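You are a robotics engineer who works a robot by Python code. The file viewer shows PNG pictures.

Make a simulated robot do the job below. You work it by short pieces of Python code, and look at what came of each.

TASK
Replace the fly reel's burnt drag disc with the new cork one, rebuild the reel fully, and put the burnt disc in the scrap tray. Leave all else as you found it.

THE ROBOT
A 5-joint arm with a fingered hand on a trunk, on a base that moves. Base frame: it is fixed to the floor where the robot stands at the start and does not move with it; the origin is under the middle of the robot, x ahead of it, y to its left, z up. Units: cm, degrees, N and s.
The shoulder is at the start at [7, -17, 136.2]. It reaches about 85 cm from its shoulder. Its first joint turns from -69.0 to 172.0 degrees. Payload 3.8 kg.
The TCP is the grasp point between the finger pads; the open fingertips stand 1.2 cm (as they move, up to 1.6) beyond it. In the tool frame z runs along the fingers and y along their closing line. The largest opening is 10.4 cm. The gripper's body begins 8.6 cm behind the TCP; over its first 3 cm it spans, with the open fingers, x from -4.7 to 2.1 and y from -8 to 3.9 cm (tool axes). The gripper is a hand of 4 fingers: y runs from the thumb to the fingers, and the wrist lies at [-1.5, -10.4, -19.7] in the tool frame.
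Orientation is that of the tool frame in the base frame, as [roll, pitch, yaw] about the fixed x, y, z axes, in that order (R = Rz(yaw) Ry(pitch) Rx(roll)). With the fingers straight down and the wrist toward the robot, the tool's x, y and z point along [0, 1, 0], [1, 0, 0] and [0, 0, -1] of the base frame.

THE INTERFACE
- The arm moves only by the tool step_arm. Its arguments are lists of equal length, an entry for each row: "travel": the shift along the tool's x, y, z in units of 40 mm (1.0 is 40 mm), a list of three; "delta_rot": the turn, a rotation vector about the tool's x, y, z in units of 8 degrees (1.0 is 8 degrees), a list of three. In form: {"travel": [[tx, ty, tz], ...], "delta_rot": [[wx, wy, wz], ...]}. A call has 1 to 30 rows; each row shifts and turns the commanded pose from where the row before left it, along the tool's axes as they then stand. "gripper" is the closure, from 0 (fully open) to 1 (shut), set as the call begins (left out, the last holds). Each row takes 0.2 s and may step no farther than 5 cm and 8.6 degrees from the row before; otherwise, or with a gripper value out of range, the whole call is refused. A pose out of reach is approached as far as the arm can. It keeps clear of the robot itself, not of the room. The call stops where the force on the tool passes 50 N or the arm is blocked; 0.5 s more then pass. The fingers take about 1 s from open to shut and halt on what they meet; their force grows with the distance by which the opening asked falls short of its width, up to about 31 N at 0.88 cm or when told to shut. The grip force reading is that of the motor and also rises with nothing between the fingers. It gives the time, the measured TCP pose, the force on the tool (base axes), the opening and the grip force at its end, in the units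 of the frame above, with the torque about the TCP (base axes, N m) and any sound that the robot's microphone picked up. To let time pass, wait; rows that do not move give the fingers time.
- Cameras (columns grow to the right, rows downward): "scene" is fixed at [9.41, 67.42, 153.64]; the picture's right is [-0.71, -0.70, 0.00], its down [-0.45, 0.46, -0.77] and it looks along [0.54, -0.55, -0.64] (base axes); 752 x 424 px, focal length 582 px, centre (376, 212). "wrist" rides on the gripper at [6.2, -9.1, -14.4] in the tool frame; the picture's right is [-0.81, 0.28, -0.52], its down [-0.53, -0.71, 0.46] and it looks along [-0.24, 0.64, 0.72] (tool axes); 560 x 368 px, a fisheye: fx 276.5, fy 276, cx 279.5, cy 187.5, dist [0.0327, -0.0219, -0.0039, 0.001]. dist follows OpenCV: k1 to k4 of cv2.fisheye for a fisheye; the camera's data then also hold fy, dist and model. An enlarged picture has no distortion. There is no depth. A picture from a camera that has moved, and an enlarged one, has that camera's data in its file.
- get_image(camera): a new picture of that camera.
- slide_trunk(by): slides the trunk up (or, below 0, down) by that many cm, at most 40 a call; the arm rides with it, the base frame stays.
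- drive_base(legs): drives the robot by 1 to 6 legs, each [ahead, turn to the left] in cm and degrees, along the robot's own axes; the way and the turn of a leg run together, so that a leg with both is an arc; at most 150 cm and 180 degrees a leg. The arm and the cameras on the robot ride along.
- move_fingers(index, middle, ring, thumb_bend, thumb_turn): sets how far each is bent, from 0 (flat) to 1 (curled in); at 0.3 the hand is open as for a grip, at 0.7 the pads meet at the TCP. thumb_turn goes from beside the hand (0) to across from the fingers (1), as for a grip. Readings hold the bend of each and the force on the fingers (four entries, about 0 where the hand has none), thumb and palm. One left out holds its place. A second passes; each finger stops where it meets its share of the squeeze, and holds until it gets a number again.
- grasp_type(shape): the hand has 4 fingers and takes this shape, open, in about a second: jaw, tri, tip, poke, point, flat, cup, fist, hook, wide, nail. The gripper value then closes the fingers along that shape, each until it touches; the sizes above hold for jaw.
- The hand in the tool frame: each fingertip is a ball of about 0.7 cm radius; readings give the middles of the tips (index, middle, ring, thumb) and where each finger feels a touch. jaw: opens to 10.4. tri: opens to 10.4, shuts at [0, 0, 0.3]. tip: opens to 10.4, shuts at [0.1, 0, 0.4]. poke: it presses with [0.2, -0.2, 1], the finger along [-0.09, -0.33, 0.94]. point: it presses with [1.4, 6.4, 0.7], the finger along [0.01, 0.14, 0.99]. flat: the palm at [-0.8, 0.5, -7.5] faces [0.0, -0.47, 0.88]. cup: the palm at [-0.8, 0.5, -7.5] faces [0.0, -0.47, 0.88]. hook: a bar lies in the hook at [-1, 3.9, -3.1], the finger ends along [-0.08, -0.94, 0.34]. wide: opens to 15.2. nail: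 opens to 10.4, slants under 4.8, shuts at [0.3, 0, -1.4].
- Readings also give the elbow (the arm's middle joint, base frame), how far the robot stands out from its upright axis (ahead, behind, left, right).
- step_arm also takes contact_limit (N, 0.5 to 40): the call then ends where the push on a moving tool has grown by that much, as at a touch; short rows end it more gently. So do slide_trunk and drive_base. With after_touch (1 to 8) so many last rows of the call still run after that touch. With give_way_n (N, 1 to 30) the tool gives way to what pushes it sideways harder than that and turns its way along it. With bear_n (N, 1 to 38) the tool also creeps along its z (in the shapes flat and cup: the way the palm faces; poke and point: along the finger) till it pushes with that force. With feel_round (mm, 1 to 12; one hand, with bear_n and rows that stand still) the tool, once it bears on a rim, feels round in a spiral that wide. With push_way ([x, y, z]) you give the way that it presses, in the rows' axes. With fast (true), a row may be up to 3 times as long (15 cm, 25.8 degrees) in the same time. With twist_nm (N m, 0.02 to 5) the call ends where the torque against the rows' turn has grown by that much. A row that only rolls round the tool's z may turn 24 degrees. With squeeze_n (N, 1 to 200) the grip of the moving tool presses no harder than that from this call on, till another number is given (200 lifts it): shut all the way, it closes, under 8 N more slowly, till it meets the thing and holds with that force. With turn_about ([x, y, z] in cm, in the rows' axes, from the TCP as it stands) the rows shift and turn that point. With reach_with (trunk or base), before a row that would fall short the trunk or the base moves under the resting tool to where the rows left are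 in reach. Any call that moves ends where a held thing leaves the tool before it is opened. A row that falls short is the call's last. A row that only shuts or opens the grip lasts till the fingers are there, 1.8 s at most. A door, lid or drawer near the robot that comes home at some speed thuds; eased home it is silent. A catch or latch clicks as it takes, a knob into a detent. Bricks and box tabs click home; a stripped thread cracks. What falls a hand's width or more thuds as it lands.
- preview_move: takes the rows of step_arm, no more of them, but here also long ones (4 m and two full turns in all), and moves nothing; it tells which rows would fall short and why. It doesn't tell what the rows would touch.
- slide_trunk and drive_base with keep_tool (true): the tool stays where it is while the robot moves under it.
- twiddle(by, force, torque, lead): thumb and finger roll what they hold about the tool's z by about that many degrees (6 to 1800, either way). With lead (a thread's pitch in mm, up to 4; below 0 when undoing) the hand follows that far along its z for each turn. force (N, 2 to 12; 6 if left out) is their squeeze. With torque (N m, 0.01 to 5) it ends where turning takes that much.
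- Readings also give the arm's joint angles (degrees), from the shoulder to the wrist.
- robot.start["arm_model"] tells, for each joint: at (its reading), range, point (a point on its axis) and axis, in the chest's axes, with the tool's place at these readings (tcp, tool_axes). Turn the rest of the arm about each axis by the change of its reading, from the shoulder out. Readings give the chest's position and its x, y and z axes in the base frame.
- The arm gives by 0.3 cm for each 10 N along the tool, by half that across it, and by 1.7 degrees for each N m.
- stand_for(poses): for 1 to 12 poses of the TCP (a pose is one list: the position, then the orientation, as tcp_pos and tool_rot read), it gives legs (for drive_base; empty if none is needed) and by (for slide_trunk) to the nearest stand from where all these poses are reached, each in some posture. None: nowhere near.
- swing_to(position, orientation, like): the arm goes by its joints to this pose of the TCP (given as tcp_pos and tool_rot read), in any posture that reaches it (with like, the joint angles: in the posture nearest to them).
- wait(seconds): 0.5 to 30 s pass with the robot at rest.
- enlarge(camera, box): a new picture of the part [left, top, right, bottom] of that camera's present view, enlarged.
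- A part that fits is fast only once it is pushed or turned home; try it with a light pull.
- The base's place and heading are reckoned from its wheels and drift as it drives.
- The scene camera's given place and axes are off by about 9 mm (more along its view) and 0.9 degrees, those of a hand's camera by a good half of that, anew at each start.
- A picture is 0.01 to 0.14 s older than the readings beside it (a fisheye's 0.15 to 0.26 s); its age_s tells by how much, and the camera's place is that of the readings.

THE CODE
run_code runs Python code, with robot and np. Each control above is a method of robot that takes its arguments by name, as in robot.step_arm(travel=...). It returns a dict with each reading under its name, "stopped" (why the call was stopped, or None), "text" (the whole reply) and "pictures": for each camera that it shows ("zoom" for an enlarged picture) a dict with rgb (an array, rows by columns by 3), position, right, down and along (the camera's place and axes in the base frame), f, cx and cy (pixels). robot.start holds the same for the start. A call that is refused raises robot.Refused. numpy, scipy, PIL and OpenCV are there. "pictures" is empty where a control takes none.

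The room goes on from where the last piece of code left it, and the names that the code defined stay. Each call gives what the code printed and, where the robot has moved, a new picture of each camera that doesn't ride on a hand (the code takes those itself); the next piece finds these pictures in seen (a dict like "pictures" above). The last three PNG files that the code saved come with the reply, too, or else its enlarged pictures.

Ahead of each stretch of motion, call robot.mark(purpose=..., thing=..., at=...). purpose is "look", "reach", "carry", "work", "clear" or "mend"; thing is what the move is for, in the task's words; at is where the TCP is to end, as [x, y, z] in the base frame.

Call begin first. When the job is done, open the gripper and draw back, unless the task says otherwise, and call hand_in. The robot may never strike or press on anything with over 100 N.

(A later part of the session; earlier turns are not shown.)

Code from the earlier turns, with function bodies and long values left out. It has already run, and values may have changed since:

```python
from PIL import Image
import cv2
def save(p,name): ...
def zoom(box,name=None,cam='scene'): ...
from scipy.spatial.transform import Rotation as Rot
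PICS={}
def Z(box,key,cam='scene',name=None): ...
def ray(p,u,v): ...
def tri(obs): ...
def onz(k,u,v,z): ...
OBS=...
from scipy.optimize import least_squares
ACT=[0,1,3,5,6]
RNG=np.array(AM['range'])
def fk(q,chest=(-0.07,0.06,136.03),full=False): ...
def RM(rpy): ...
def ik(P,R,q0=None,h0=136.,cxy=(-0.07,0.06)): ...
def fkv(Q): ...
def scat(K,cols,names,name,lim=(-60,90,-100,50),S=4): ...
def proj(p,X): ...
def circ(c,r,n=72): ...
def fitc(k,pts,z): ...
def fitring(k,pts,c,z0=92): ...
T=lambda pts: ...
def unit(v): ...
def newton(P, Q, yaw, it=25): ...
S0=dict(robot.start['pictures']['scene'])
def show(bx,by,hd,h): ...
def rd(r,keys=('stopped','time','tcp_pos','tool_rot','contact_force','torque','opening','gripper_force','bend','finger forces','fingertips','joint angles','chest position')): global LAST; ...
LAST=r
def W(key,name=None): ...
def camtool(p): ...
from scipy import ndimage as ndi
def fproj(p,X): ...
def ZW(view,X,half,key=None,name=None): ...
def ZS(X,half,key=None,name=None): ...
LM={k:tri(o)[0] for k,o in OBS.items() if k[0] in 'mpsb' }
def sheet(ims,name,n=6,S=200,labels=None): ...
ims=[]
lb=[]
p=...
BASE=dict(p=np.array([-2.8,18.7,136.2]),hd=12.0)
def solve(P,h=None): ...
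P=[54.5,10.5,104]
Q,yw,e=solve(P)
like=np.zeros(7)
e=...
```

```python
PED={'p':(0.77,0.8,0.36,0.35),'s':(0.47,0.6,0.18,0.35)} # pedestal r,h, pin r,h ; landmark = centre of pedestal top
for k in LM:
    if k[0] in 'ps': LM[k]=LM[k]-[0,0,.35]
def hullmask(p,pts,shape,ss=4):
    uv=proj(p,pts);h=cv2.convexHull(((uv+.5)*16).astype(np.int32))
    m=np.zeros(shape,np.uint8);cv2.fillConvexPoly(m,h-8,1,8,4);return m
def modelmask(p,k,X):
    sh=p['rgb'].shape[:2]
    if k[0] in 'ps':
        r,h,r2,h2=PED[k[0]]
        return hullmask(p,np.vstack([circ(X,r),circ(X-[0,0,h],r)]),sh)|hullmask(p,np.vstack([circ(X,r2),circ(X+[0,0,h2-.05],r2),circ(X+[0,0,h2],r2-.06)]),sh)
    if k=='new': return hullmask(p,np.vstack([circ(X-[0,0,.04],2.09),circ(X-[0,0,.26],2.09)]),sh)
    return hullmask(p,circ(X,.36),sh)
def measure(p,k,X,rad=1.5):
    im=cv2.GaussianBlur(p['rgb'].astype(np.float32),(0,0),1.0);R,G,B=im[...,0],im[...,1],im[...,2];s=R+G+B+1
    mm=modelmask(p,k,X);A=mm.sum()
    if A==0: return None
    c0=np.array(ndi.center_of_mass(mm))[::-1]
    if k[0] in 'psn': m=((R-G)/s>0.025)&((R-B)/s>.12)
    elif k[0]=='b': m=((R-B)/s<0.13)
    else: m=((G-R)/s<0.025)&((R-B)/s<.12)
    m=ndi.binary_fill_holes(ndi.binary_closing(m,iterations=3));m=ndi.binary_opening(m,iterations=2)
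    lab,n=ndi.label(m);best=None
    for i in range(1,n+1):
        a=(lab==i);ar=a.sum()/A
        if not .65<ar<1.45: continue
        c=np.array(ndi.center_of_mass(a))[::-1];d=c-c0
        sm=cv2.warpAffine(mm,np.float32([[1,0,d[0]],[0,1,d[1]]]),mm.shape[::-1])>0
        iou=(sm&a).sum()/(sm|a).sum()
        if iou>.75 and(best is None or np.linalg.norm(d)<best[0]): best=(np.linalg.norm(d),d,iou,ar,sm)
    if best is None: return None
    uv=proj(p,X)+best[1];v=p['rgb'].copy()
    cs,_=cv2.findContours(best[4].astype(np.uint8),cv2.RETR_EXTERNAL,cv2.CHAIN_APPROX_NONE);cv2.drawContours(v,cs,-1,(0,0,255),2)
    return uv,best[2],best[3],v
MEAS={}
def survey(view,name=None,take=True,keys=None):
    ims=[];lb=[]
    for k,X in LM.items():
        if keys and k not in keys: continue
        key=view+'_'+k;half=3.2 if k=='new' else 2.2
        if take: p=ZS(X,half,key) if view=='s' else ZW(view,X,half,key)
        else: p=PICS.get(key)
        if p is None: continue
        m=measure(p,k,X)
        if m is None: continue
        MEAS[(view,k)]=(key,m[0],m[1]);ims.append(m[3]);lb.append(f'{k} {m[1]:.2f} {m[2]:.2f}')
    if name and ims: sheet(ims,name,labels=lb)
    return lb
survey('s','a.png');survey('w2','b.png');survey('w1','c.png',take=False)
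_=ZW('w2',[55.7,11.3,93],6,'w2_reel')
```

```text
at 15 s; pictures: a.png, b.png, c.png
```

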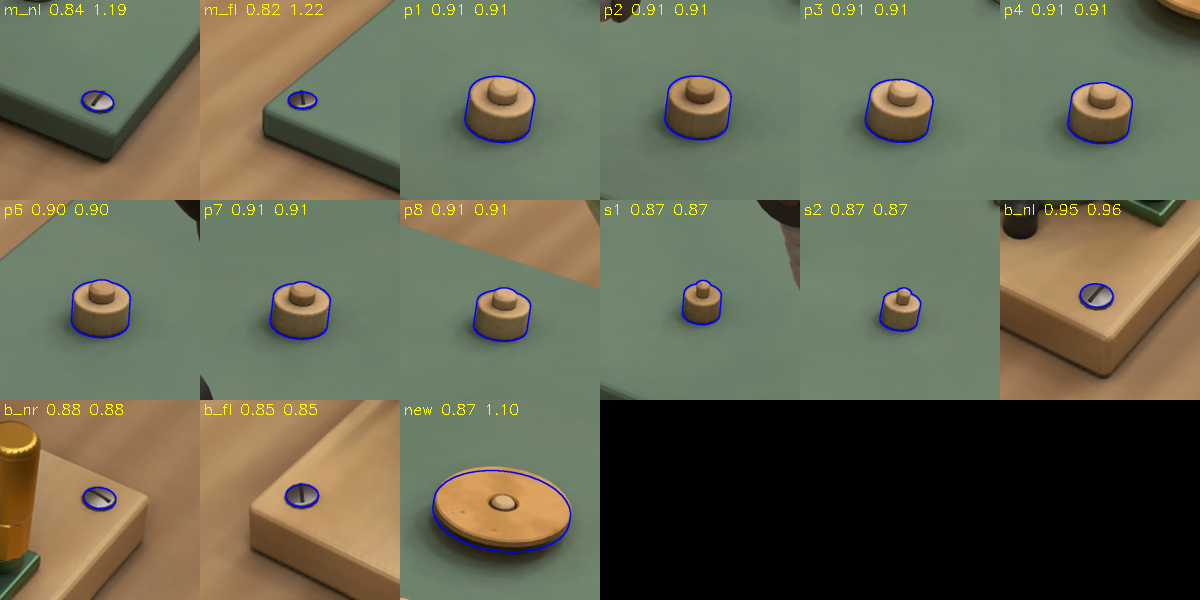

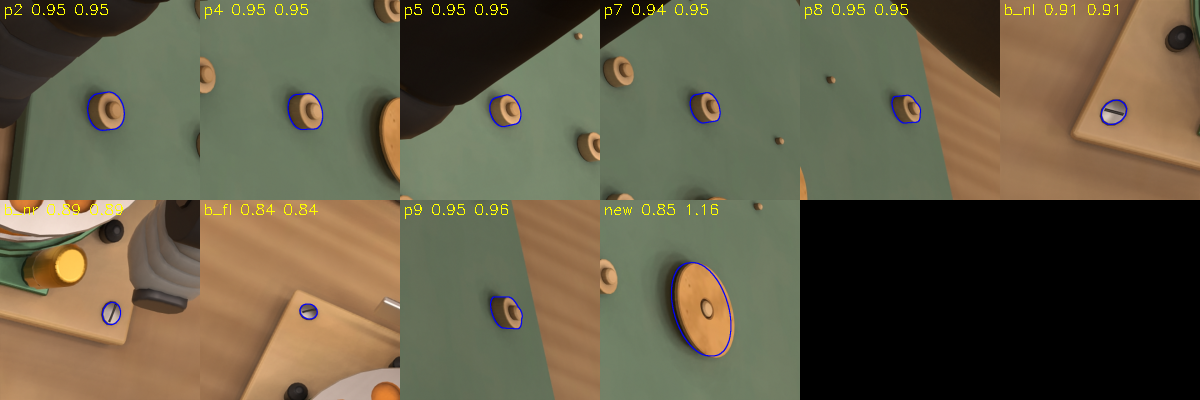

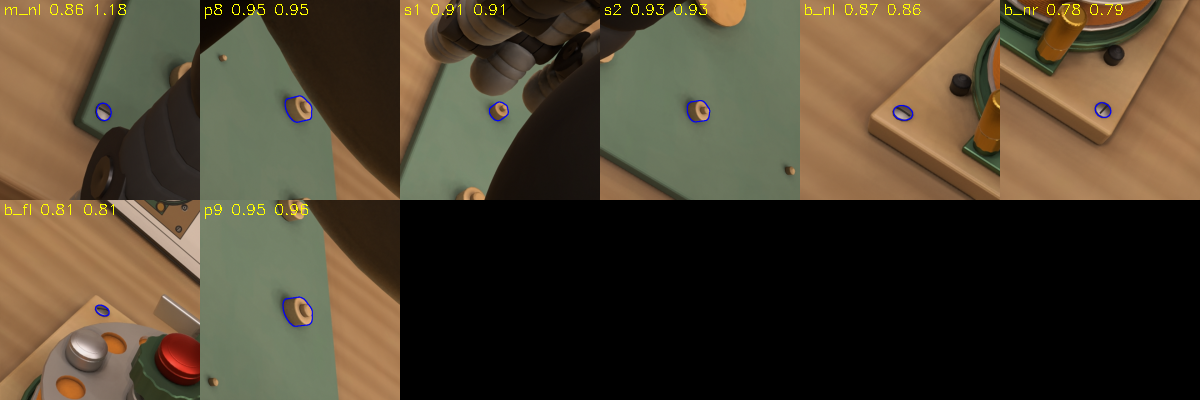

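```python
PED={'p':(0.745,0.8,0.35,0.35),'s':(0.445,0.6,0.18,0.35)}
CMD=dict(P=np.array(P,float),R=RM([180,0,float(yw[0])]))
def mkrows(Ps,Rs,P0=None,R0=None):
    P0=CMD['P'] if P0 is None else P0;R0=CMD['R'] if R0 is None else R0
    tr=[];dr=[]
    for p,R in zip(Ps,Rs):
        tr.append((R0.T@(p-P0)/4).tolist());dr.append((np.degrees(Rot.from_matrix(R0.T@R).as_rotvec())/8).tolist());P0,R0=p,R
    return tr,dr
def path(wps,v=3.0,v0=None,v1=None,rnd=2.5,acc=1.0,P0=None):
    # polyline with rounded corners, sampled with eased speed (cm per row)
    pts=[CMD['P'] if P0 is None else P0]+[np.array(w,float) for w in wps];dense=[pts[0]]
    for i in range(1,len(pts)-1):
        a,b,c=pts[i-1],pts[i],pts[i+1];rr=rnd[i-1] if np.ndim(rnd) else rnd
        la,lc=np.linalg.norm(a-b),np.linalg.norm(c-b);r=min(rr,la/2 if i>1 else la*.9,lc/2 if i<len(pts)-2 else lc*.9)
        A=b+(a-b)/la*r;C=b+(c-b)/lc*r
        for t in np.linspace(0,1,12): dense.append((1-t)**2*A+2*t*(1-t)*b+t*t*C)
    dense.append(pts[-1]);dense=np.array(dense)
    s=np.r_[0,np.cumsum(np.linalg.norm(np.diff(dense,axis=0),axis=1))];L=s[-1]
    if L<1e-6: return dense[-1:]
    v0=v0 or min(v,.6);v1=v1 or min(v,.4)
    ss=np.linspace(0,L,400);vv=np.minimum(v,np.minimum(np.sqrt(v0**2+2*acc*ss),np.sqrt(v1**2+2*acc*(L-ss))))
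    tt=np.r_[0,np.cumsum(np.diff(ss)/vv[1:])];n=max(1,int(np.ceil(tt[-1]-1e-6)))
    si=np.interp(np.linspace(0,tt[-1],n+1)[1:],tt,ss)
    return np.stack([np.interp(si,s,dense[:,j]) for j in range(3)],1)
LOG=[]
def run(Ps,Rs=None,hold=0,quiet=False,**kw):
    Ps=np.array(Ps,float)
    if Rs is None:
        Q,yw,e=solve(Ps);mg=np.minimum(Q-RNG[ACT,0],RNG[ACT,1]-Q).min()
        assert e.max()<.05 and mg>0.5,(e.max(),mg)
        Rs=[RM([180,0,y]) for y in yw]
    Ps=list(Ps)+[Ps[-1]]*hold;Rs=list(Rs)+[Rs[-1]]*hold
    tr,dr=mkrows(Ps,Rs)
    r=robot.step_arm(travel=tr,delta_rot=dr,**kw)
    CMD['P']=np.array(Ps[-1]);CMD['R']=Rs[-1]
    global LAST;LAST=r
    if not quiet: rd(r);print('  cmd',CMD['P'].round(2),'meas-cmd',(np.array(r['tcp_pos'])-CMD['P']).round(2),'rows',len(tr))
    LOG.append((CMD['P'].copy(),CMD['R'].copy(),{k:v for k,v in r.items() if k!='pictures'}))
    return r
def go(wps,v=3.0,v0=None,v1=None,rnd=2.5,acc=1.0,**kw): return run(path(wps,v,v0,v1,rnd,acc),**kw)
gv=lambda w:float(np.clip(1-w/10.4,0,1))
r=robot.grasp_type(shape='nail');rd(r)
r=go([[55.6,11.3,99.5]],v=1.2,gripper=gv(3.2),hold=1)
print(r['text'])
W('w3','a.png');ZS([55.6,11.3,99],7,'s3','b.png');ZW('w3',[55.6,11.3,99],5,'w3t','c.png')
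```

```text
stopped: None | time: 16.0 | tcp_pos: [54.55, 10.44, 103.94] | tool_rot: [180.0, -0.1, 92.0] | contact_force: [-0.5, 0.3, -0.4] | torque: [0.01, 0.01, -0.04] | opening: 10.29 | gripper_force: 0.2 | bend: [0.31, 0.92, 0.93, 0.3, 0.97] | finger forces: [0.1, 0.0, 0.0, 0.1, 0.1, 0.0] | fingertips: [[0.11, 5.61, 0.26], [-0.93, -0.34, -4.63], [-2.48, -0.71, -5.2], [0.04, -5.87, 0.21]] | joint angles: [20.7, 6.2, 0.0, 114.8, 0.0, -99.0, 9.7] | chest position: [-2.8, 18.69, 136.3]
stopped: None | time: 17.7 | tcp_pos: [55.59, 11.33, 99.5] | tool_rot: [-179.8, -0.1, 94.0] | contact_force: [0.2, -0.3, 1.1] | torque: [-0.01, 0.03, 0.04] | opening: 3.29 | gripper_force: 0.1 | bend: [0.7, 0.93, 0.95, 0.47, 1.0] | finger forces: [0.0, 0.0, 0.0, 0.1, 0.1, 0.0] | fingertips: [[0.14, 2.19, -1.43], [-0.96, -0.41, -4.69], [-2.48, -0.69, -5.59], [0.09, -2.58, -1.52]] | joint angles: [18.1, 5.0, 0.0, 108.0, 0.0, -89.5, 8.1] | chest position: [-2.8, 18.69, 136.3]
  extra: {"joints allow a turn about the tool's z of": [0.0, 0.0]}
  cmd [55.6 11.3 99.5] meas-cmd [-0.01  0.03  0.  ] rows 6
time: 17.7
tcp_pos: [55.59, 11.33, 99.5]
tool_rot: [-179.8, -0.1, 94.0]
contact_force: [0.2, -0.3, 1.1]
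torque: [-0.01, 0.03, 0.04]
opening: 3.29
gripper_force: 0.1
shape: nail
bend: [0.7, 0.93, 0.95, 0.47, 1.0]
finger forces: [0.0, 0.0, 0.0, 0.1, 0.1, 0.0]
fingertips: [[0.14, 2.19, -1.43], [-0.96, -0.41, -4.69], [-2.48, -0.69, -5.59], [0.09, -2.58, -1.52]]
joint angles: [18.1, 5.0, 0.0, 108.0, 0.0, -89.5, 8.1]
elbow: [21.14, 3.62, 105.18]
joints allow a turn about the tool's z of: [0.0, 0.0]
trunk travel left (down, up): [-81.4, 12.6]
robot x, y, heading: [-2.85, 18.72, 11.9]
stands out: [61.9, 27.2, 30.9, 30.9]
chest position: [-2.8, 18.69, 136.3]
chest axes: [[0.978, 0.2087, 0.0], [-0.2087, 0.978, 0.0001], [0.0, -0.0001, 1.0]]
at 18 s; pictures: scene, a.png, b.png, c.png
```

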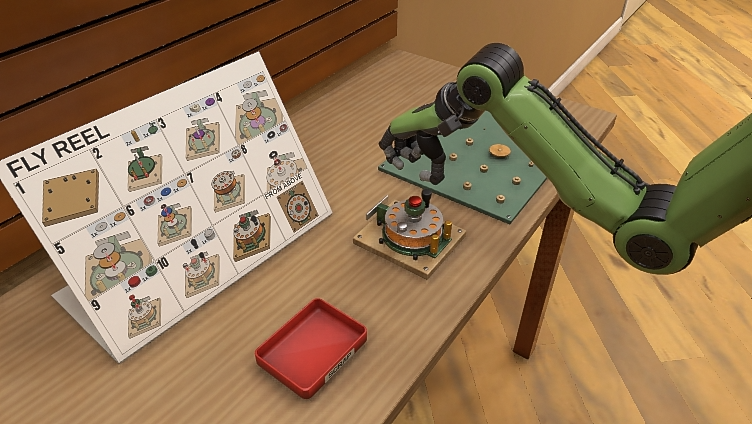

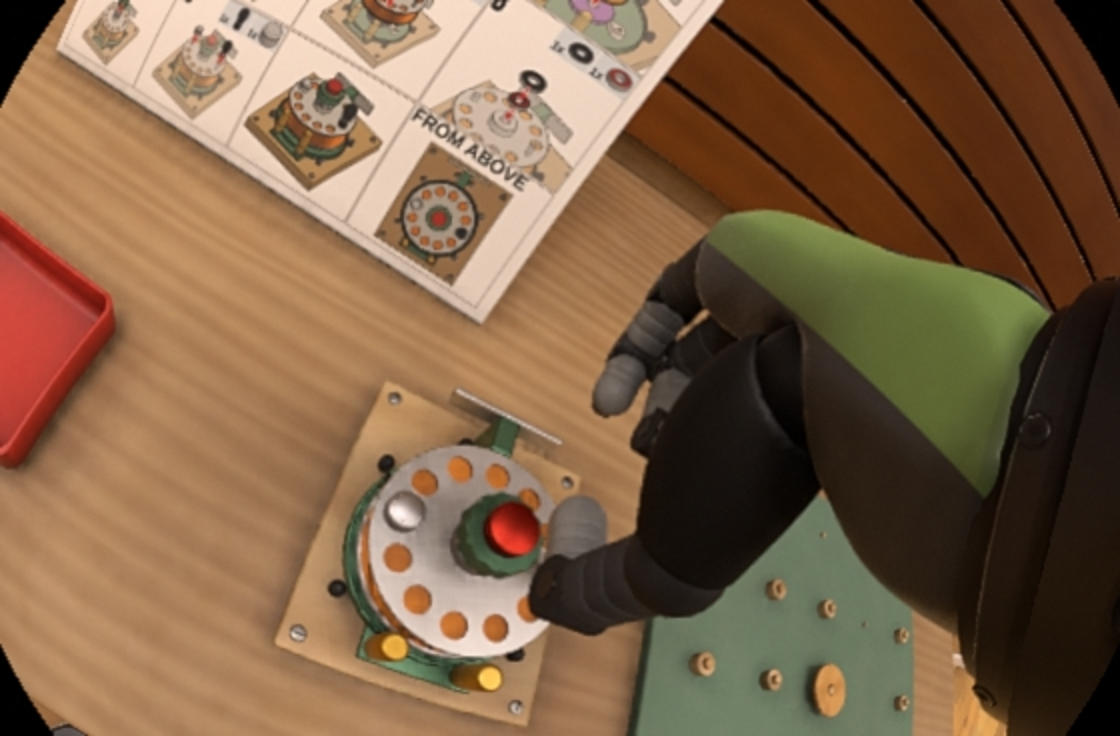

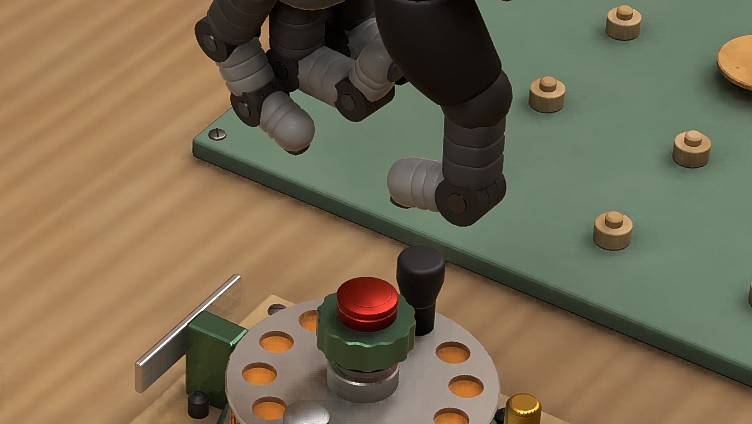

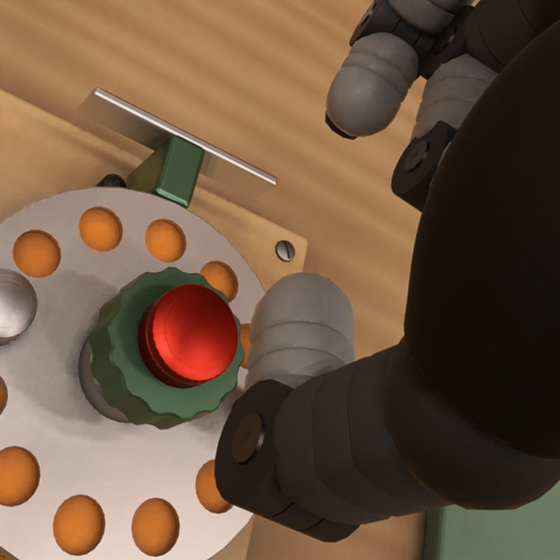

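```python
def tipsW(r=None,P=None,R=None):
    r=r or LAST;P=CMD['P'] if P is None else P;R=CMD['R'] if R is None else R
    return np.array([P+R@np.array(t) for t in r['fingertips']])
tw=tipsW();print(tw.round(2))
ZS((tw[0]+tw[3])/2+[-.8,0,0],3.0,'s3tips','a.png')
a=ZW('w3',tw[0],1.6,'w3idx');b=ZW('w3',tw[3],1.6,'w3thb')
Image.fromarray(np.hstack([a['rgb'],b['rgb']])).save('b.png')
print(proj('s3tips',tw[[0,3]]),proj(a,tw[0]),proj(b,tw[3]),a['f'],b['f'],PICS['s3tips']['f'])
survey('w3','c.png')
```

```text
[[ 57.77  11.59 100.93]
 [ 55.26  10.31 104.19]
 [ 55.09   8.78 105.09]
 [ 53.02  11.21 101.02]]
[[194.62269578 132.15502722]
 [467.01973022 255.32580588]] [276.12975442 277.16764361] [278.69711338 268.36191186] 2089.0 2089.0 6332.4
at 18 s; pictures: a.png, b.png, c.png
```

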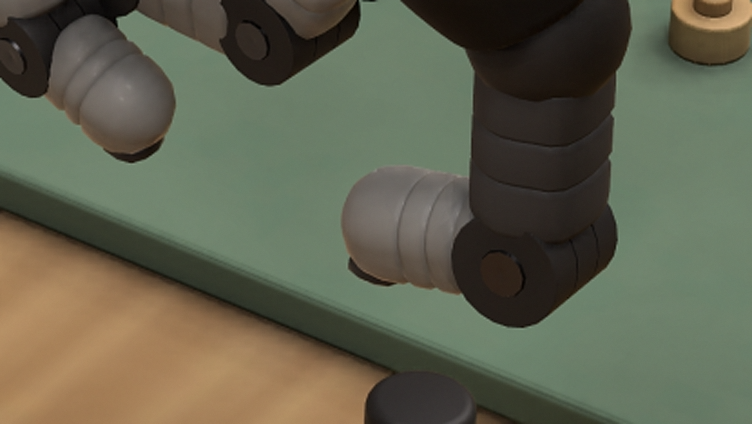

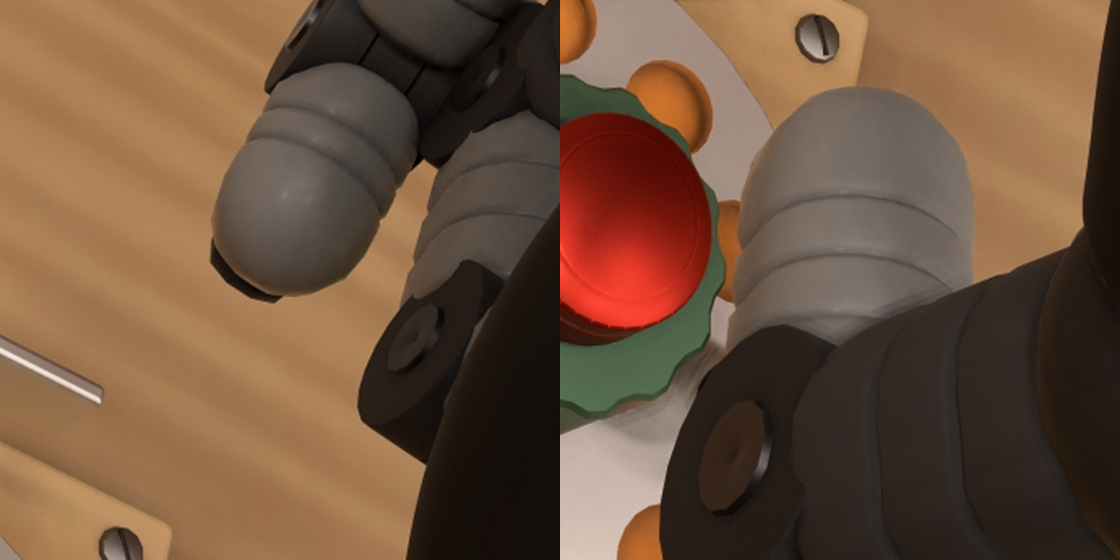

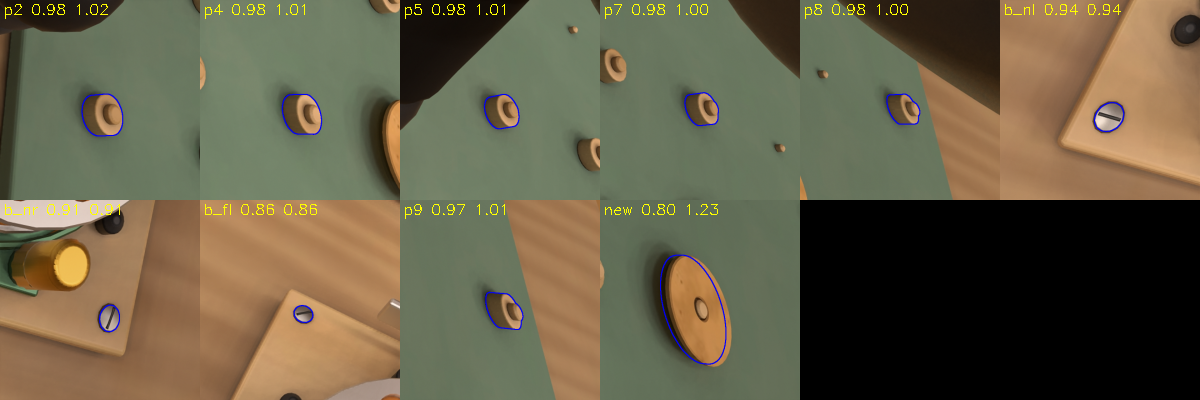

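```python
del LM['new']
for k in [k for k in MEAS if k[1]=='new']: del MEAS[k]
survey('s',take=False);survey('w2',take=False);survey('w1',take=False)
def axes(p): 
    A=np.c_[p['right'],p['down'],p['along']];u,_,v=np.linalg.svd(A);return u@v
TIPOBS=[('w3','w3idx',(294,213),LAST['fingertips'][0]),('w3','w3thb',(295,198),LAST['fingertips'][3]),
        ('w3','s3tips',(128,106),LAST['fingertips'][0]),('w3','s3tips',(398,222),LAST['fingertips'][3])]
VIEWS=['w1','w2','w3']
GRID={'p1':(0,0),'p2':(1,0),'s1':(2,0),'p3':(0,1),'p4':(1,1),'p5':(2,1),'p6':(3,1),'s2':(0,2),'p7':(2,2),'p8':(2,4),'p9':(1,4)}
rv=lambda v:Rot.from_rotvec(np.radians(v)).as_matrix()
def BA(verbose=True):
    global CAL
    ct=[camtool(PICS[v]) for v in VIEWS];t_n=np.mean([c[0] for c in ct],0);u,_,vv=np.linalg.svd(np.mean([c[1] for c in ct],0));R_n=u@vv
    keys=list(LM);nv=len(VIEWS)
    obs=[(v,k,PICS[m[0]],m[1]) for (v,k),m in MEAS.items() if (v=='s' or v in VIEWS) and k in LM]
    xy=lambda p,uv:np.array([(uv[0]-p['cx'])/p['f'],(uv[1]-p['cy'])/p['f']])
    T0={}
    for v in VIEWS:
        p=PICS[v];R=axes(p)@R_n.T;T0[v]=((p['tcp']+p['position']-R@t_n)/2,R)
    Rs0=axes(S0)
    def unpack(x):
        sc=(S0['position']+x[:3],rv(x[3:6])@Rs0);mt=(t_n+x[6:9],rv(x[9:12])@R_n)
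        T={v:(T0[v][0]+x[12+6*i:15+6*i],rv(x[15+6*i:18+6*i])@T0[v][1]) for i,v in enumerate(VIEWS)}
        L={k:x[12+6*nv+3*i:15+6*nv+3*i] for i,k in enumerate(keys)}
        return sc,mt,T,L,x[-5:]
    def f(x,det=False):
        sc,mt,T,L,g=unpack(x);cam={v:(T[v][0]+T[v][1]@mt[0],T[v][1]@mt[1]) for v in VIEWS};cam['s']=sc
        r=[x[:3]/1.5,x[3:6]/1.2,x[6:9]/.4,x[9:12]/.5]
        for i in range(nv): r+=[x[12+6*i:15+6*i]/.05,x[15+6*i:18+6*i]/.06]
        D=[]
        def e(c,X,p,uv):
            d=c[1].T@(X-c[0]);m=np.r_[xy(p,uv),1];m/=np.linalg.norm(m);return np.cross(m,d)
        for v,k,p,uv in obs:
            q=e(cam[v],L[k],p,uv);D.append((v,k,np.linalg.norm(q)));r.append(q/(.02 if k[0] in 'ps' else .03))
        for v,key,uv,t in TIPOBS:
            p=PICS[key];q=e(cam['s' if p['cam']=='scene' else v],T[v][0]+T[v][1]@np.array(t),p,uv);D.append((v,key,np.linalg.norm(q)));r.append(q/.04)
        ex=np.array([np.cos(g[2]),np.sin(g[2])]);ey=np.array([ex[1],-ex[0]])
        for k in keys:
            r.append((L[k]-LM[k])/3)
            if k in GRID:
                r.append((L[k][:2]-g[:2]-g[3]*(GRID[k][0]*ex+GRID[k][1]*ey))/.02)
                if k[0]=='p': r.append([(L[k][2]-g[4])/.01])
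            if k[0]=='b': r.append([(L[k][2]-L['b_nl'][2])/.01])
            if k[0]=='m': r.append([(L[k][2]-L['m_nl'][2])/.01])
        r.append([(L['s1'][2]-L['s2'][2])/.01])
        r.append((L['b_nl']+L['b_fr']-L['b_nr']-L['b_fl'])/.02)
        return D if det else np.concatenate(r)
    x0=np.r_[np.zeros(12+6*nv),np.concatenate([LM[k] for k in keys]),LM['p1'][:2],.17,6.8,LM['p1'][2]]
    s=least_squares(f,x0,loss='soft_l1',f_scale=2.);sc,mt,T,L,g=unpack(s.x)
    CAL=dict(sc=sc,mt=mt,T=T,L={k:v.copy() for k,v in L.items()},g=g,t_n=t_n,R_n=R_n)
    if verbose:
        print('scene',s.x[:6].round(2),'mount',s.x[6:12].round(2),'grid',g.round(3))
        for i,v in enumerate(VIEWS): print(v,s.x[12+6*i:18+6*i].round(2))
        D=f(s.x,True);print('rms',np.sqrt(np.mean([d[2]**2 for d in D])).round(3),[(a,b,round(c,2)) for a,b,c in D if c>.04])
        for k in keys: print(k,L[k].round(2),end='; ')
BA()
```

```text
scene [-1.05 -0.15 -0.56 -0.3   0.01  0.08] mount [-0.17 -0.28  0.53  0.13  0.15  0.17] grid [50.086 -7.531  0.164  6.79  87.891]
w1 [ 0.   -0.01  0.    0.02  0.   -0.02]
w2 [-0.03  0.05 -0.   -0.    0.02  0.07]
w3 [ 0.03 -0.04  0.   -0.02 -0.01 -0.05]
rms 0.013 [('w3', 's3tips', np.float64(0.05))]
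m_nl [46.41 -4.91 87.12]; m_fl [72.82 -0.54 87.12]; m_fr [ 79.05 -32.87  87.12]; m_nr [ 52.96 -37.63  87.12]; p1 [50.09 -7.53 87.89]; p2 [56.78 -6.42 87.89]; p3 [ 51.19 -14.23  87.89]; p4 [ 57.89 -13.12  87.89]; p5 [ 64.59 -12.02  87.89]; p6 [ 71.29 -10.91  87.89]; p7 [ 65.7  -18.72  87.89]; p8 [ 67.91 -32.11  87.89]; s1 [63.48 -5.32 87.68]; s2 [ 52.3  -20.93  87.68]; b_nl [48.13 15.3  87.52]; b_nr [49.91  4.47 87.52]; b_fr [62.71  6.59 87.52]; b_fl [60.94 17.43 87.52]; p9 [ 61.21 -33.21  87.89];
at 18 s; pictures: none, as the robot has not moved
```

```python
for k in('m_fr','m_nr'): del LM[k]
for k in LM: LM[k]=CAL['L'][k].copy()
def toolpose(view):
    if view in CAL['T']: return CAL['T'][view]
    p=PICS[view];R=axes(p)@CAL['R_n'].T;return((p['tcp']+p['position']-R@CAL['t_n'])/2,R)
def cor(key,view=None):
    p=dict(PICS[key])
    if p.get('cam','scene')=='scene': c=CAL['sc']
    else:
        view=view or key.split('_')[0];P,R=toolpose(view);c=(P+R@CAL['mt'][0],R@CAL['mt'][1])
    p['position']=c[0];p['right'],p['down'],p['along']=c[1].T;return p
def overlay(p,rings,scale=2,crop=None,pts=()):
    im=cv2.resize(p['rgb'],None,fx=scale,fy=scale,interpolation=cv2.INTER_CUBIC)
    for c,r in rings:
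        for u,v in proj(p,circ(c,r,49)): cv2.circle(im,(int((u+.5)*scale*8-4),int((v+.5)*scale*8-4)),8,(0,255,255),-1,16,3)
    for X in pts:
        u,v=proj(p,X);cv2.drawMarker(im,(int((u+.5)*scale),int((v+.5)*scale)),(255,0,255),0,12,1)
    return im
def edgefit(ps,c,r,free='xyzr',w=.15,arcs=None,it=3,sig=1.2,ret=False):
    # fit a level circle to image edges in one or more corrected pictures
    x=np.r_[c,r].astype(float);idx=['xyzr'.index(a) for a in free]
    for n in range(it):
        E=[]
        for j,p in enumerate(ps):
            im=cv2.GaussianBlur(p['rgb'].astype(np.float32),(0,0),sig)
            ang=np.radians(np.arange(0,360,4.));
            if arcs and arcs[j] is not None:
                b=np.arctan2(*(p['position']-x[:3])[1::-1]);ang=b+np.radians(np.concatenate([np.arange(a0,a1,3.) for a0,a1 in arcs[j]]))
            ds=np.linspace(-1,1,41)*w/(1+n*.7)
            for a in ang:
                uv=proj(p,np.c_[x[0]+(x[3]+ds)*np.cos(a),x[1]+(x[3]+ds)*np.sin(a),np.full(41,x[2])])
                if uv.min()<2 or uv[:,0].max()>im.shape[1]-3 or uv[:,1].max()>im.shape[0]-3: continue
                pr=np.stack([ndi.map_coordinates(im[...,ch],uv.T[::-1],order=1) for ch in range(3)],1)
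                g=np.linalg.norm(np.gradient(pr,axis=0),axis=1)/np.linalg.norm(uv[1]-uv[0]);i=np.argmax(g)
                if 0<i<40 and g[i]>2.5: E.append((j,uv[i]))
        O=np.array([ray(ps[j],*uv)[0] for j,uv in E]);D=np.array([ray(ps[j],*uv)[1] for j,uv in E])
        def f(y):
            xx=x.copy();xx[idx]=y;Pn=O+D*((xx[2]-O[:,2])/D[:,2])[:,None];return np.hypot(*(Pn[:,:2]-xx[:2]).T)-xx[3]
        s=least_squares(f,x[idx],loss='cauchy',f_scale=.012);x[idx]=s.x
    q=(len(E),round(float(np.mean(np.abs(s.fun)<.025)),2))
    return x.round(3),q
def tri2(obs): return tri([(cor(k),u,v) for k,u,v in obs])
print(tri2([('s_top',150+603/2.5,330/2.5),('w1_reel',347,232)]))
_=ZW('w3',[55.,10.8,94],3.5,'w3_cap')
ps=[cor('s_top'),cor('w1_reel'),cor('w2_reel'),cor('w3_cap')]
c0=tri2([('s_top',150+600/2.5,346/2.5),('w1_reel',346.5,235)])[0];print(c0)
x,q=edgefit(ps,c0,1.02);print(x,q)
AX=x[:2].copy()
ims=[overlay(p,[(x[:3],x[3])],1) for p in ps]
sheet(ims,'a.png',n=2,S=560)
```

```text
(array([54.76967141, 10.8674959 , 95.13243179]), [np.float64(0.09042304226711158), np.float64(0.09042304226712575)])
[54.8010684  10.8524254  95.00500406]
[54.829 10.853 95.095  1.028] (352, 0.85)
at 18 s; pictures: a.png
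```

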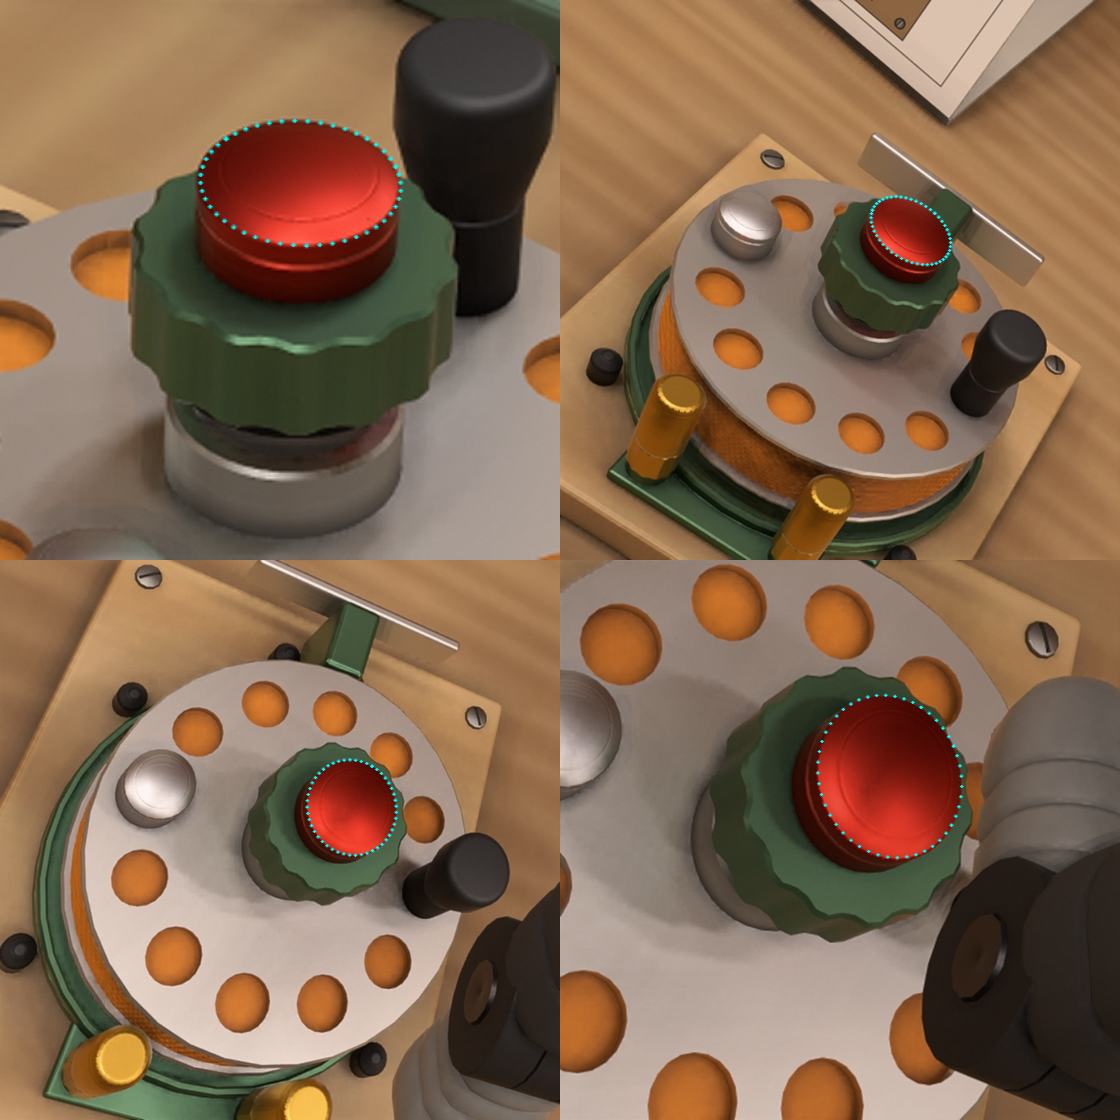

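```python
st=cor('s_top');sp=cor('s_sp')
print('cap bottom',fitring(st,T([(412,470),(500,553),(600,575),(700,557),(785,470)]),AX,94.5))
print('knob top',fitring(st,T([(287,430),(300,500),(480,645),(605,665),(745,650),(900,500),(893,435)]),AX,94.5))
print('knob bot',fitring(st,T([(287,668),(345,760),(600,824),(845,752),(888,672)]),AX,93.5))
print('hub top',fitring(st,T([(350,770),(420,865),(570,905),(720,870),(798,780)]),AX,92.5))
print('hub bot',fitring(st,T([(346,890),(420,978),(570,1018),(720,985),(795,895)]),AX,92))
print('bearing bot',fitring(st,T([(400,775),(480,842),(580,862),(680,846),(730,812)]),AX,92.5))
print('flange',edgefit([sp,cor('w1_reel'),cor('w2_reel')],[*AX,91.25],4.7))
print('flange low',fitring(sp,[(178,230),(240,318),(380,357),(470,343),(568,240)],AX,90))
P3,R3=toolpose('w3');tl=lambda X:(R3.T@(X-P3)).round(2)
tw3=lambda obs:tri([(cor(k,'w3'),u,v) for k,u,v in obs])
X,e=tw3([('s3tips',503,273),('w3thb',176,456)]);print('thumb joint',tl(X),e)
X,e=tw3([('s3tips',398,222),('w3thb',295,198)]);print('thumb tip',tl(X),e)
X,e=tw3([('s3tips',128,106),('w3idx',294,213)]);print('index tip',tl(X),e)
X,e=tw3([('s3tips',8,52),('w3idx',303,25)]);print('index joint',tl(X),e)
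X,e=tw3([('s3tips',130,161),('w3idx',240,292)]);print('index nail',tl(X),e)
def onplane(p,u,v,P0,n):
    o,d=ray(p,u,v);return o+d*((P0-o)@n)/(d@n)
s3=cor('s3tips')
for nm,u,v in(('thumb joint',503,273),('thumb jt low',520,326),('thumb nail a',350,262),('thumb nail b',385,285),('idx nail a',130,161),('idx nail b',160,145)):
    print(nm,[tl(onplane(s3,u,v,P3+R3[:,0]*xx,R3[:,0])) for xx in(-.3,.1,.5,1.0)])
print(tri2([('s_reel',439,65),('w1_reel',452,338),('w2_reel',477,307)]),tri2([('s_reel',472,237),('w1_reel',120,393),('w2_reel',121,493)]),tri2([('s_sp',136,58),('w1_reel',391,193),('w2_reel',362,50)]))
```

```text
cap bottom (array([94.33,  1.02]), np.float64(0.01))
knob top (array([94.22,  1.68]), np.float64(0.03))
knob bot (array([93.08,  1.7 ]), np.float64(0.07))
hub top (array([92.15,  1.24]), np.float64(0.05))
hub bot (array([91.35,  1.26]), np.float64(0.02))
bearing bot (array([92.28,  1.02]), np.float64(0.03))
flange (array([54.885, 10.832, 91.209,  4.746]), (197, 0.71))
flange low (array([88.94,  4.75]), np.float64(0.01))
thumb joint [ 0.69 -4.79 -2.08] [np.float64(0.0058587947749577825), np.float64(0.0058587947749615425)]
thumb tip [ 0.17 -2.64 -1.63] [np.float64(0.01291821857619069), np.float64(0.01291821857616705)]
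index tip [ 0.11  2.22 -1.38] [np.float64(0.04114442602449901), np.float64(0.041144426024525844)]
index joint [ 0.69  3.94 -1.76] [np.float64(0.035911210538466076), np.float64(0.03591121053843269)]
index nail [-0.27  2.38 -0.05] [np.float64(0.04329256328076484), np.float64(0.04329256328077564)]
thumb joint [array([-0.3 , -4.15, -1.21]), array([ 0.1 , -4.41, -1.56]), array([ 0.5 , -4.67, -1.91]), array([ 1.  , -5.  , -2.35])]
thumb jt low [array([-0.3 , -4.5 , -0.47]), array([ 0.1 , -4.76, -0.82]), array([ 0.5 , -5.02, -1.18]), array([ 1.  , -5.35, -1.62])]
thumb nail a [array([-0.3 , -1.56, -0.16]), array([ 0.1 , -1.84, -0.51]), array([ 0.5 , -2.12, -0.87]), array([ 1.  , -2.47, -1.32])]
thumb nail b [array([-0.3 , -2.18, -0.05]), array([ 0.1 , -2.46, -0.41]), array([ 0.5 , -2.74, -0.77]), array([ 1.  , -3.08, -1.22])]
idx nail a [array([-0.3 ,  2.44, -0.05]), array([ 0.1 ,  2.13, -0.41]), array([ 0.5 ,  1.82, -0.77]), array([ 1.  ,  1.44, -1.22])]
idx nail b [array([-0.3 ,  1.9 , -0.58]), array([ 0.1 ,  1.6 , -0.94]), array([ 0.5 ,  1.29, -1.29]), array([ 1.  ,  0.91, -1.74])]
(array([55.40245033,  7.35986365, 94.31670698]), [np.float64(0.10827485269367967), np.float64(0.12652401636883814), np.float64(0.019055200493299864)]) (array([49.36249159, 12.088263  , 91.3988795 ]), [np.float64(0.0420807269788942), np.float64(0.04521970529874113), np.float64(0.03527995952708114)]) (array([61.61718293, 12.14815413, 90.98997758]), [np.float64(0.027599285496196984), np.float64(0.09161784379767901), np.float64(0.10906736829231937)])
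at 18 s; pictures: none, as the robot has not moved
```

```python
Z([25,0,95,50],'t','wrist','a.png')
Z([215,0,320,70],'t','wrist','b.png')
p=Z([120,262,165,300],'t','scene');a=p['rgb']
p=Z([118,286,170,330],'t','scene');b=p['rgb']
p=Z([120,140,170,180],'t','scene');c=p['rgb']
p=Z([205,160,255,205],'t','scene');d=p['rgb']
Image.fromarray(np.vstack([np.hstack([a,b]),np.hstack([c,d])])).save('c.png')
```

```text
at 18 s; pictures: a.png, b.png, c.png
```

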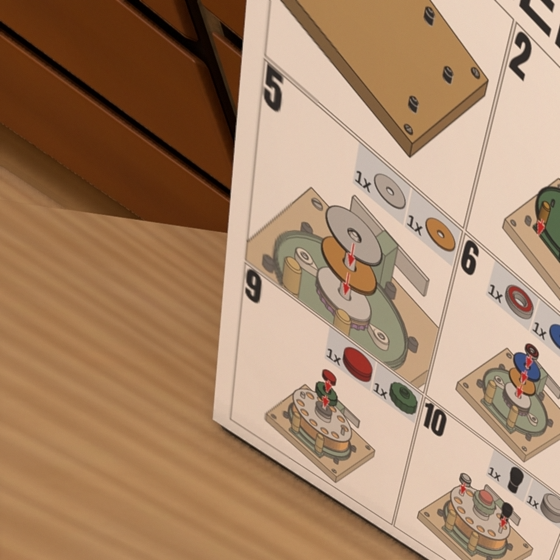

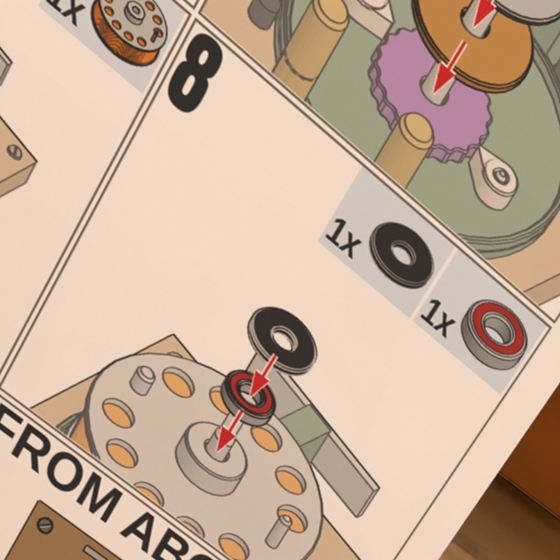

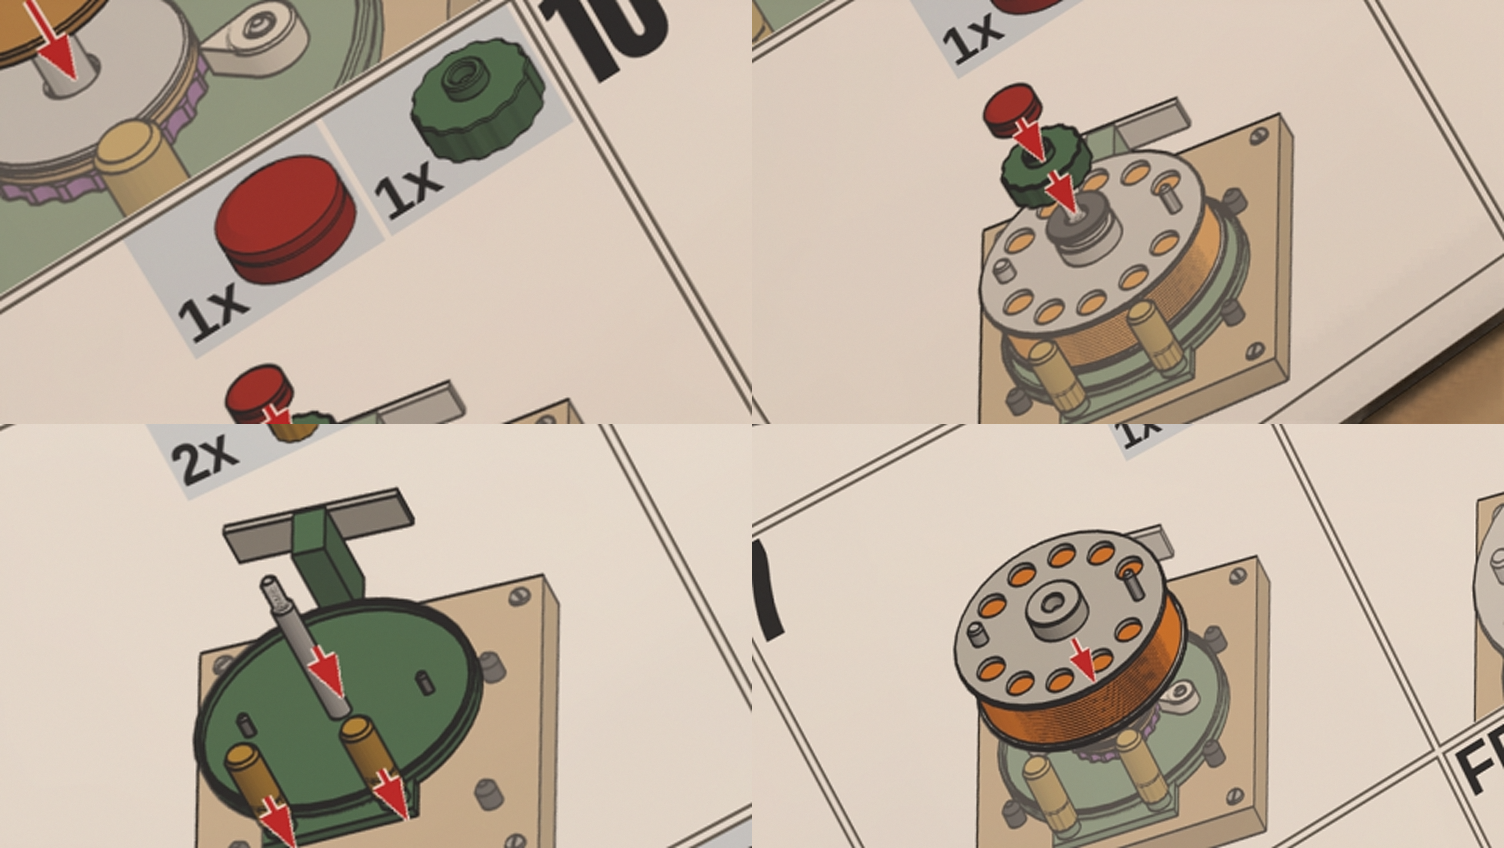

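```python
AX=np.array([54.85,10.85])
robot.mark(purpose='reach',thing='drag knob with its cap',at=[54.85,10.85,94.0])
r=robot.grasp_type(shape='tip');rd(r)
assert min(t[2] for t in r['fingertips'][1:3])<-3
r=go([[54.85,10.85,97.0]],v=1.0,gripper=gv(4.6),hold=1)
W('w4');survey('w4')
tw=tipsW();ZS((tw[0]+tw[3])/2+[0,0,0],5.0,'s4tips','a.png');ZW('w4',[54.85,10.85,96.0],5,'w4_t','b.png')
```

```text
stopped: None | time: 18.6 | tcp_pos: [55.58, 11.32, 99.51] | tool_rot: [-179.8, -0.1, 94.0] | contact_force: [-0.1, -0.3, 0.4] | torque: [0.0, -0.01, 0.03] | opening: 9.85 | gripper_force: 0.0 | bend: [0.31, 0.93, 0.95, 0.34, 0.98] | finger forces: [0.0, 0.1, 0.1, 0.0, 0.1, 0.0] | fingertips: [[0.08, 5.86, 0.18], [-0.96, -0.41, -4.69], [-2.48, -0.69, -5.59], [0.03, -5.74, 0.27]] | joint angles: [18.1, 5.0, 0.0, 108.0, 0.0, -89.6, 8.1] | chest position: [-2.8, 18.69, 136.3]
stopped: None | time: 19.9 | tcp_pos: [54.9, 10.94, 96.89] | tool_rot: [-179.8, 0.0, 93.8] | contact_force: [-0.6, -0.1, 0.3] | torque: [0.0, 0.01, -0.01] | opening: 4.83 | gripper_force: 5.5 | bend: [0.52, 0.93, 0.95, 0.51, 1.0] | finger forces: [0.0, 0.0, 0.0, 0.0, 0.1, 0.1] | fingertips: [[-0.01, 2.99, 0.42], [-0.96, -0.41, -4.69], [-2.48, -0.69, -5.59], [0.0, -3.33, 0.34]] | joint angles: [14.9, 5.4, 0.0, 107.0, 0.0, -85.4, 8.5] | chest position: [-2.79, 18.69, 136.3]
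  extra: {"joints allow a turn about the tool's z of": [0.0, 0.0]}
  cmd [54.85 10.85 97.  ] meas-cmd [ 0.05  0.09 -0.11] rows 4
at 20 s; pictures: scene, a.png, b.png
```

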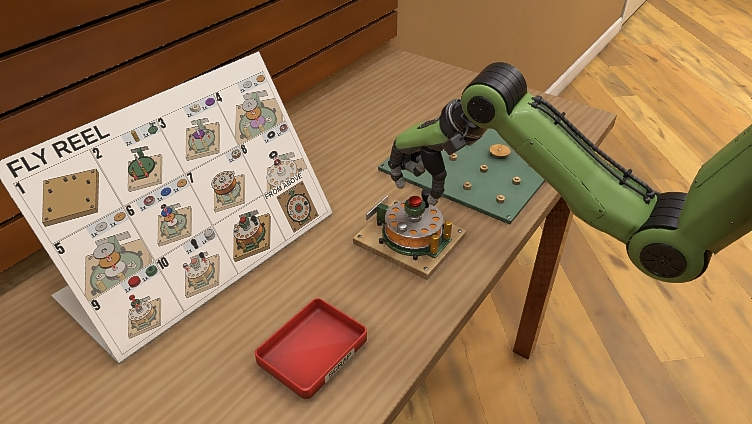

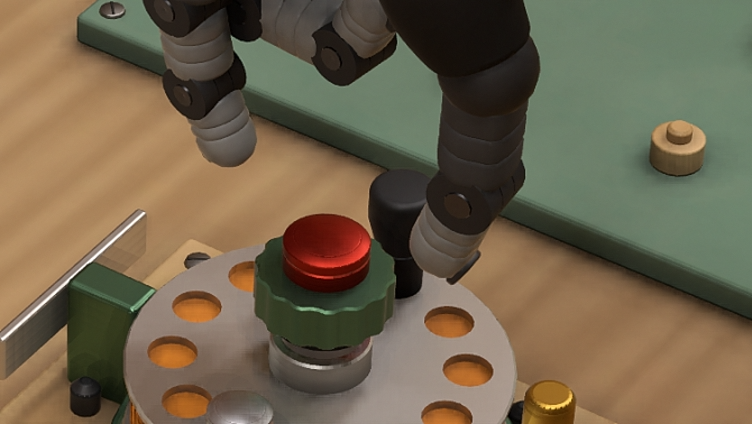

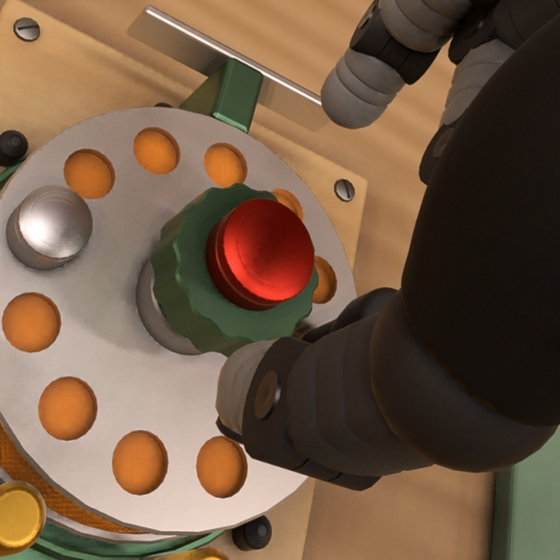

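```python
a=ZW('w4',tw[0],1.6,'w4_idx');b=ZW('w4',tw[3],1.6,'w4_thb');ZS((tw[0]+tw[3])/2+[-.3,0,0],3.0,'s4tips');T4=LAST['fingertips']
r=go([[54.93,10.85,94.05]],v=1.0,v1=.3)
r=run([CMD['P']],gripper=1.0,squeeze_n=6,hold=1)
W('w5');ZS([54.85,10.85,93.6],3.5,'s5','a.png');ZW('w5',[54.85,10.85,93.6],4,'w5_t','b.png')
```

```text
stopped: None | time: 21.2 | tcp_pos: [55.04, 10.83, 94.01] | tool_rot: [-179.8, 0.0, 93.9] | contact_force: [-0.3, -0.4, -0.1] | torque: [0.0, 0.02, -0.03] | opening: 4.48 | gripper_force: 0.0 | bend: [0.52, 0.93, 0.95, 0.54, 1.0] | finger forces: [0.0, 0.0, 0.1, 0.1, 0.1, 0.0] | fingertips: [[-0.01, 2.99, 0.42], [-0.96, -0.41, -4.69], [-2.48, -0.69, -5.59], [0.03, -3.03, 0.25]] | joint angles: [13.0, 5.3, 0.0, 103.3, 0.0, -79.8, 8.6] | chest position: [-2.8, 18.69, 136.3]
  extra: {"joints allow a turn about the tool's z of": [0.0, 0.0]}
  cmd [54.93 10.85 94.05] meas-cmd [ 0.11 -0.02 -0.04] rows 4
stopped: None | time: 22.9 | tcp_pos: [55.03, 10.81, 94.0] | tool_rot: [-179.8, 0.0, 93.9] | contact_force: [-0.8, 0.7, -0.2] | torque: [0.03, -0.03, -0.04] | opening: 2.95 | gripper_force: 6.0 | bend: [0.58, 0.97, 0.99, 0.58, 1.0] | finger forces: [5.7, 0.0, 0.0, 0.1, 6.2, 0.0] | fingertips: [[-0.01, 2.09, 0.39], [-0.88, -0.31, -5.4], [-2.5, -0.81, -6.15], [-0.03, -2.44, 0.29]] | joint angles: [13.0, 5.3, 0.0, 103.3, 0.0, -79.8, 8.7] | chest position: [-2.79, 18.69, 136.3]
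  extra: {'mean force': [0.24, 0.32, -0.13], 'touch': [[0.16, 1.72, 0.4], None, None, [-0.08, -1.82, 0.31]], "joints allow a turn about the tool's z of": [0.0, 0.0]}
  cmd [54.93 10.85 94.05] meas-cmd [ 0.1  -0.04 -0.05] rows 2
at 23 s; pictures: scene, a.png, b.png
```

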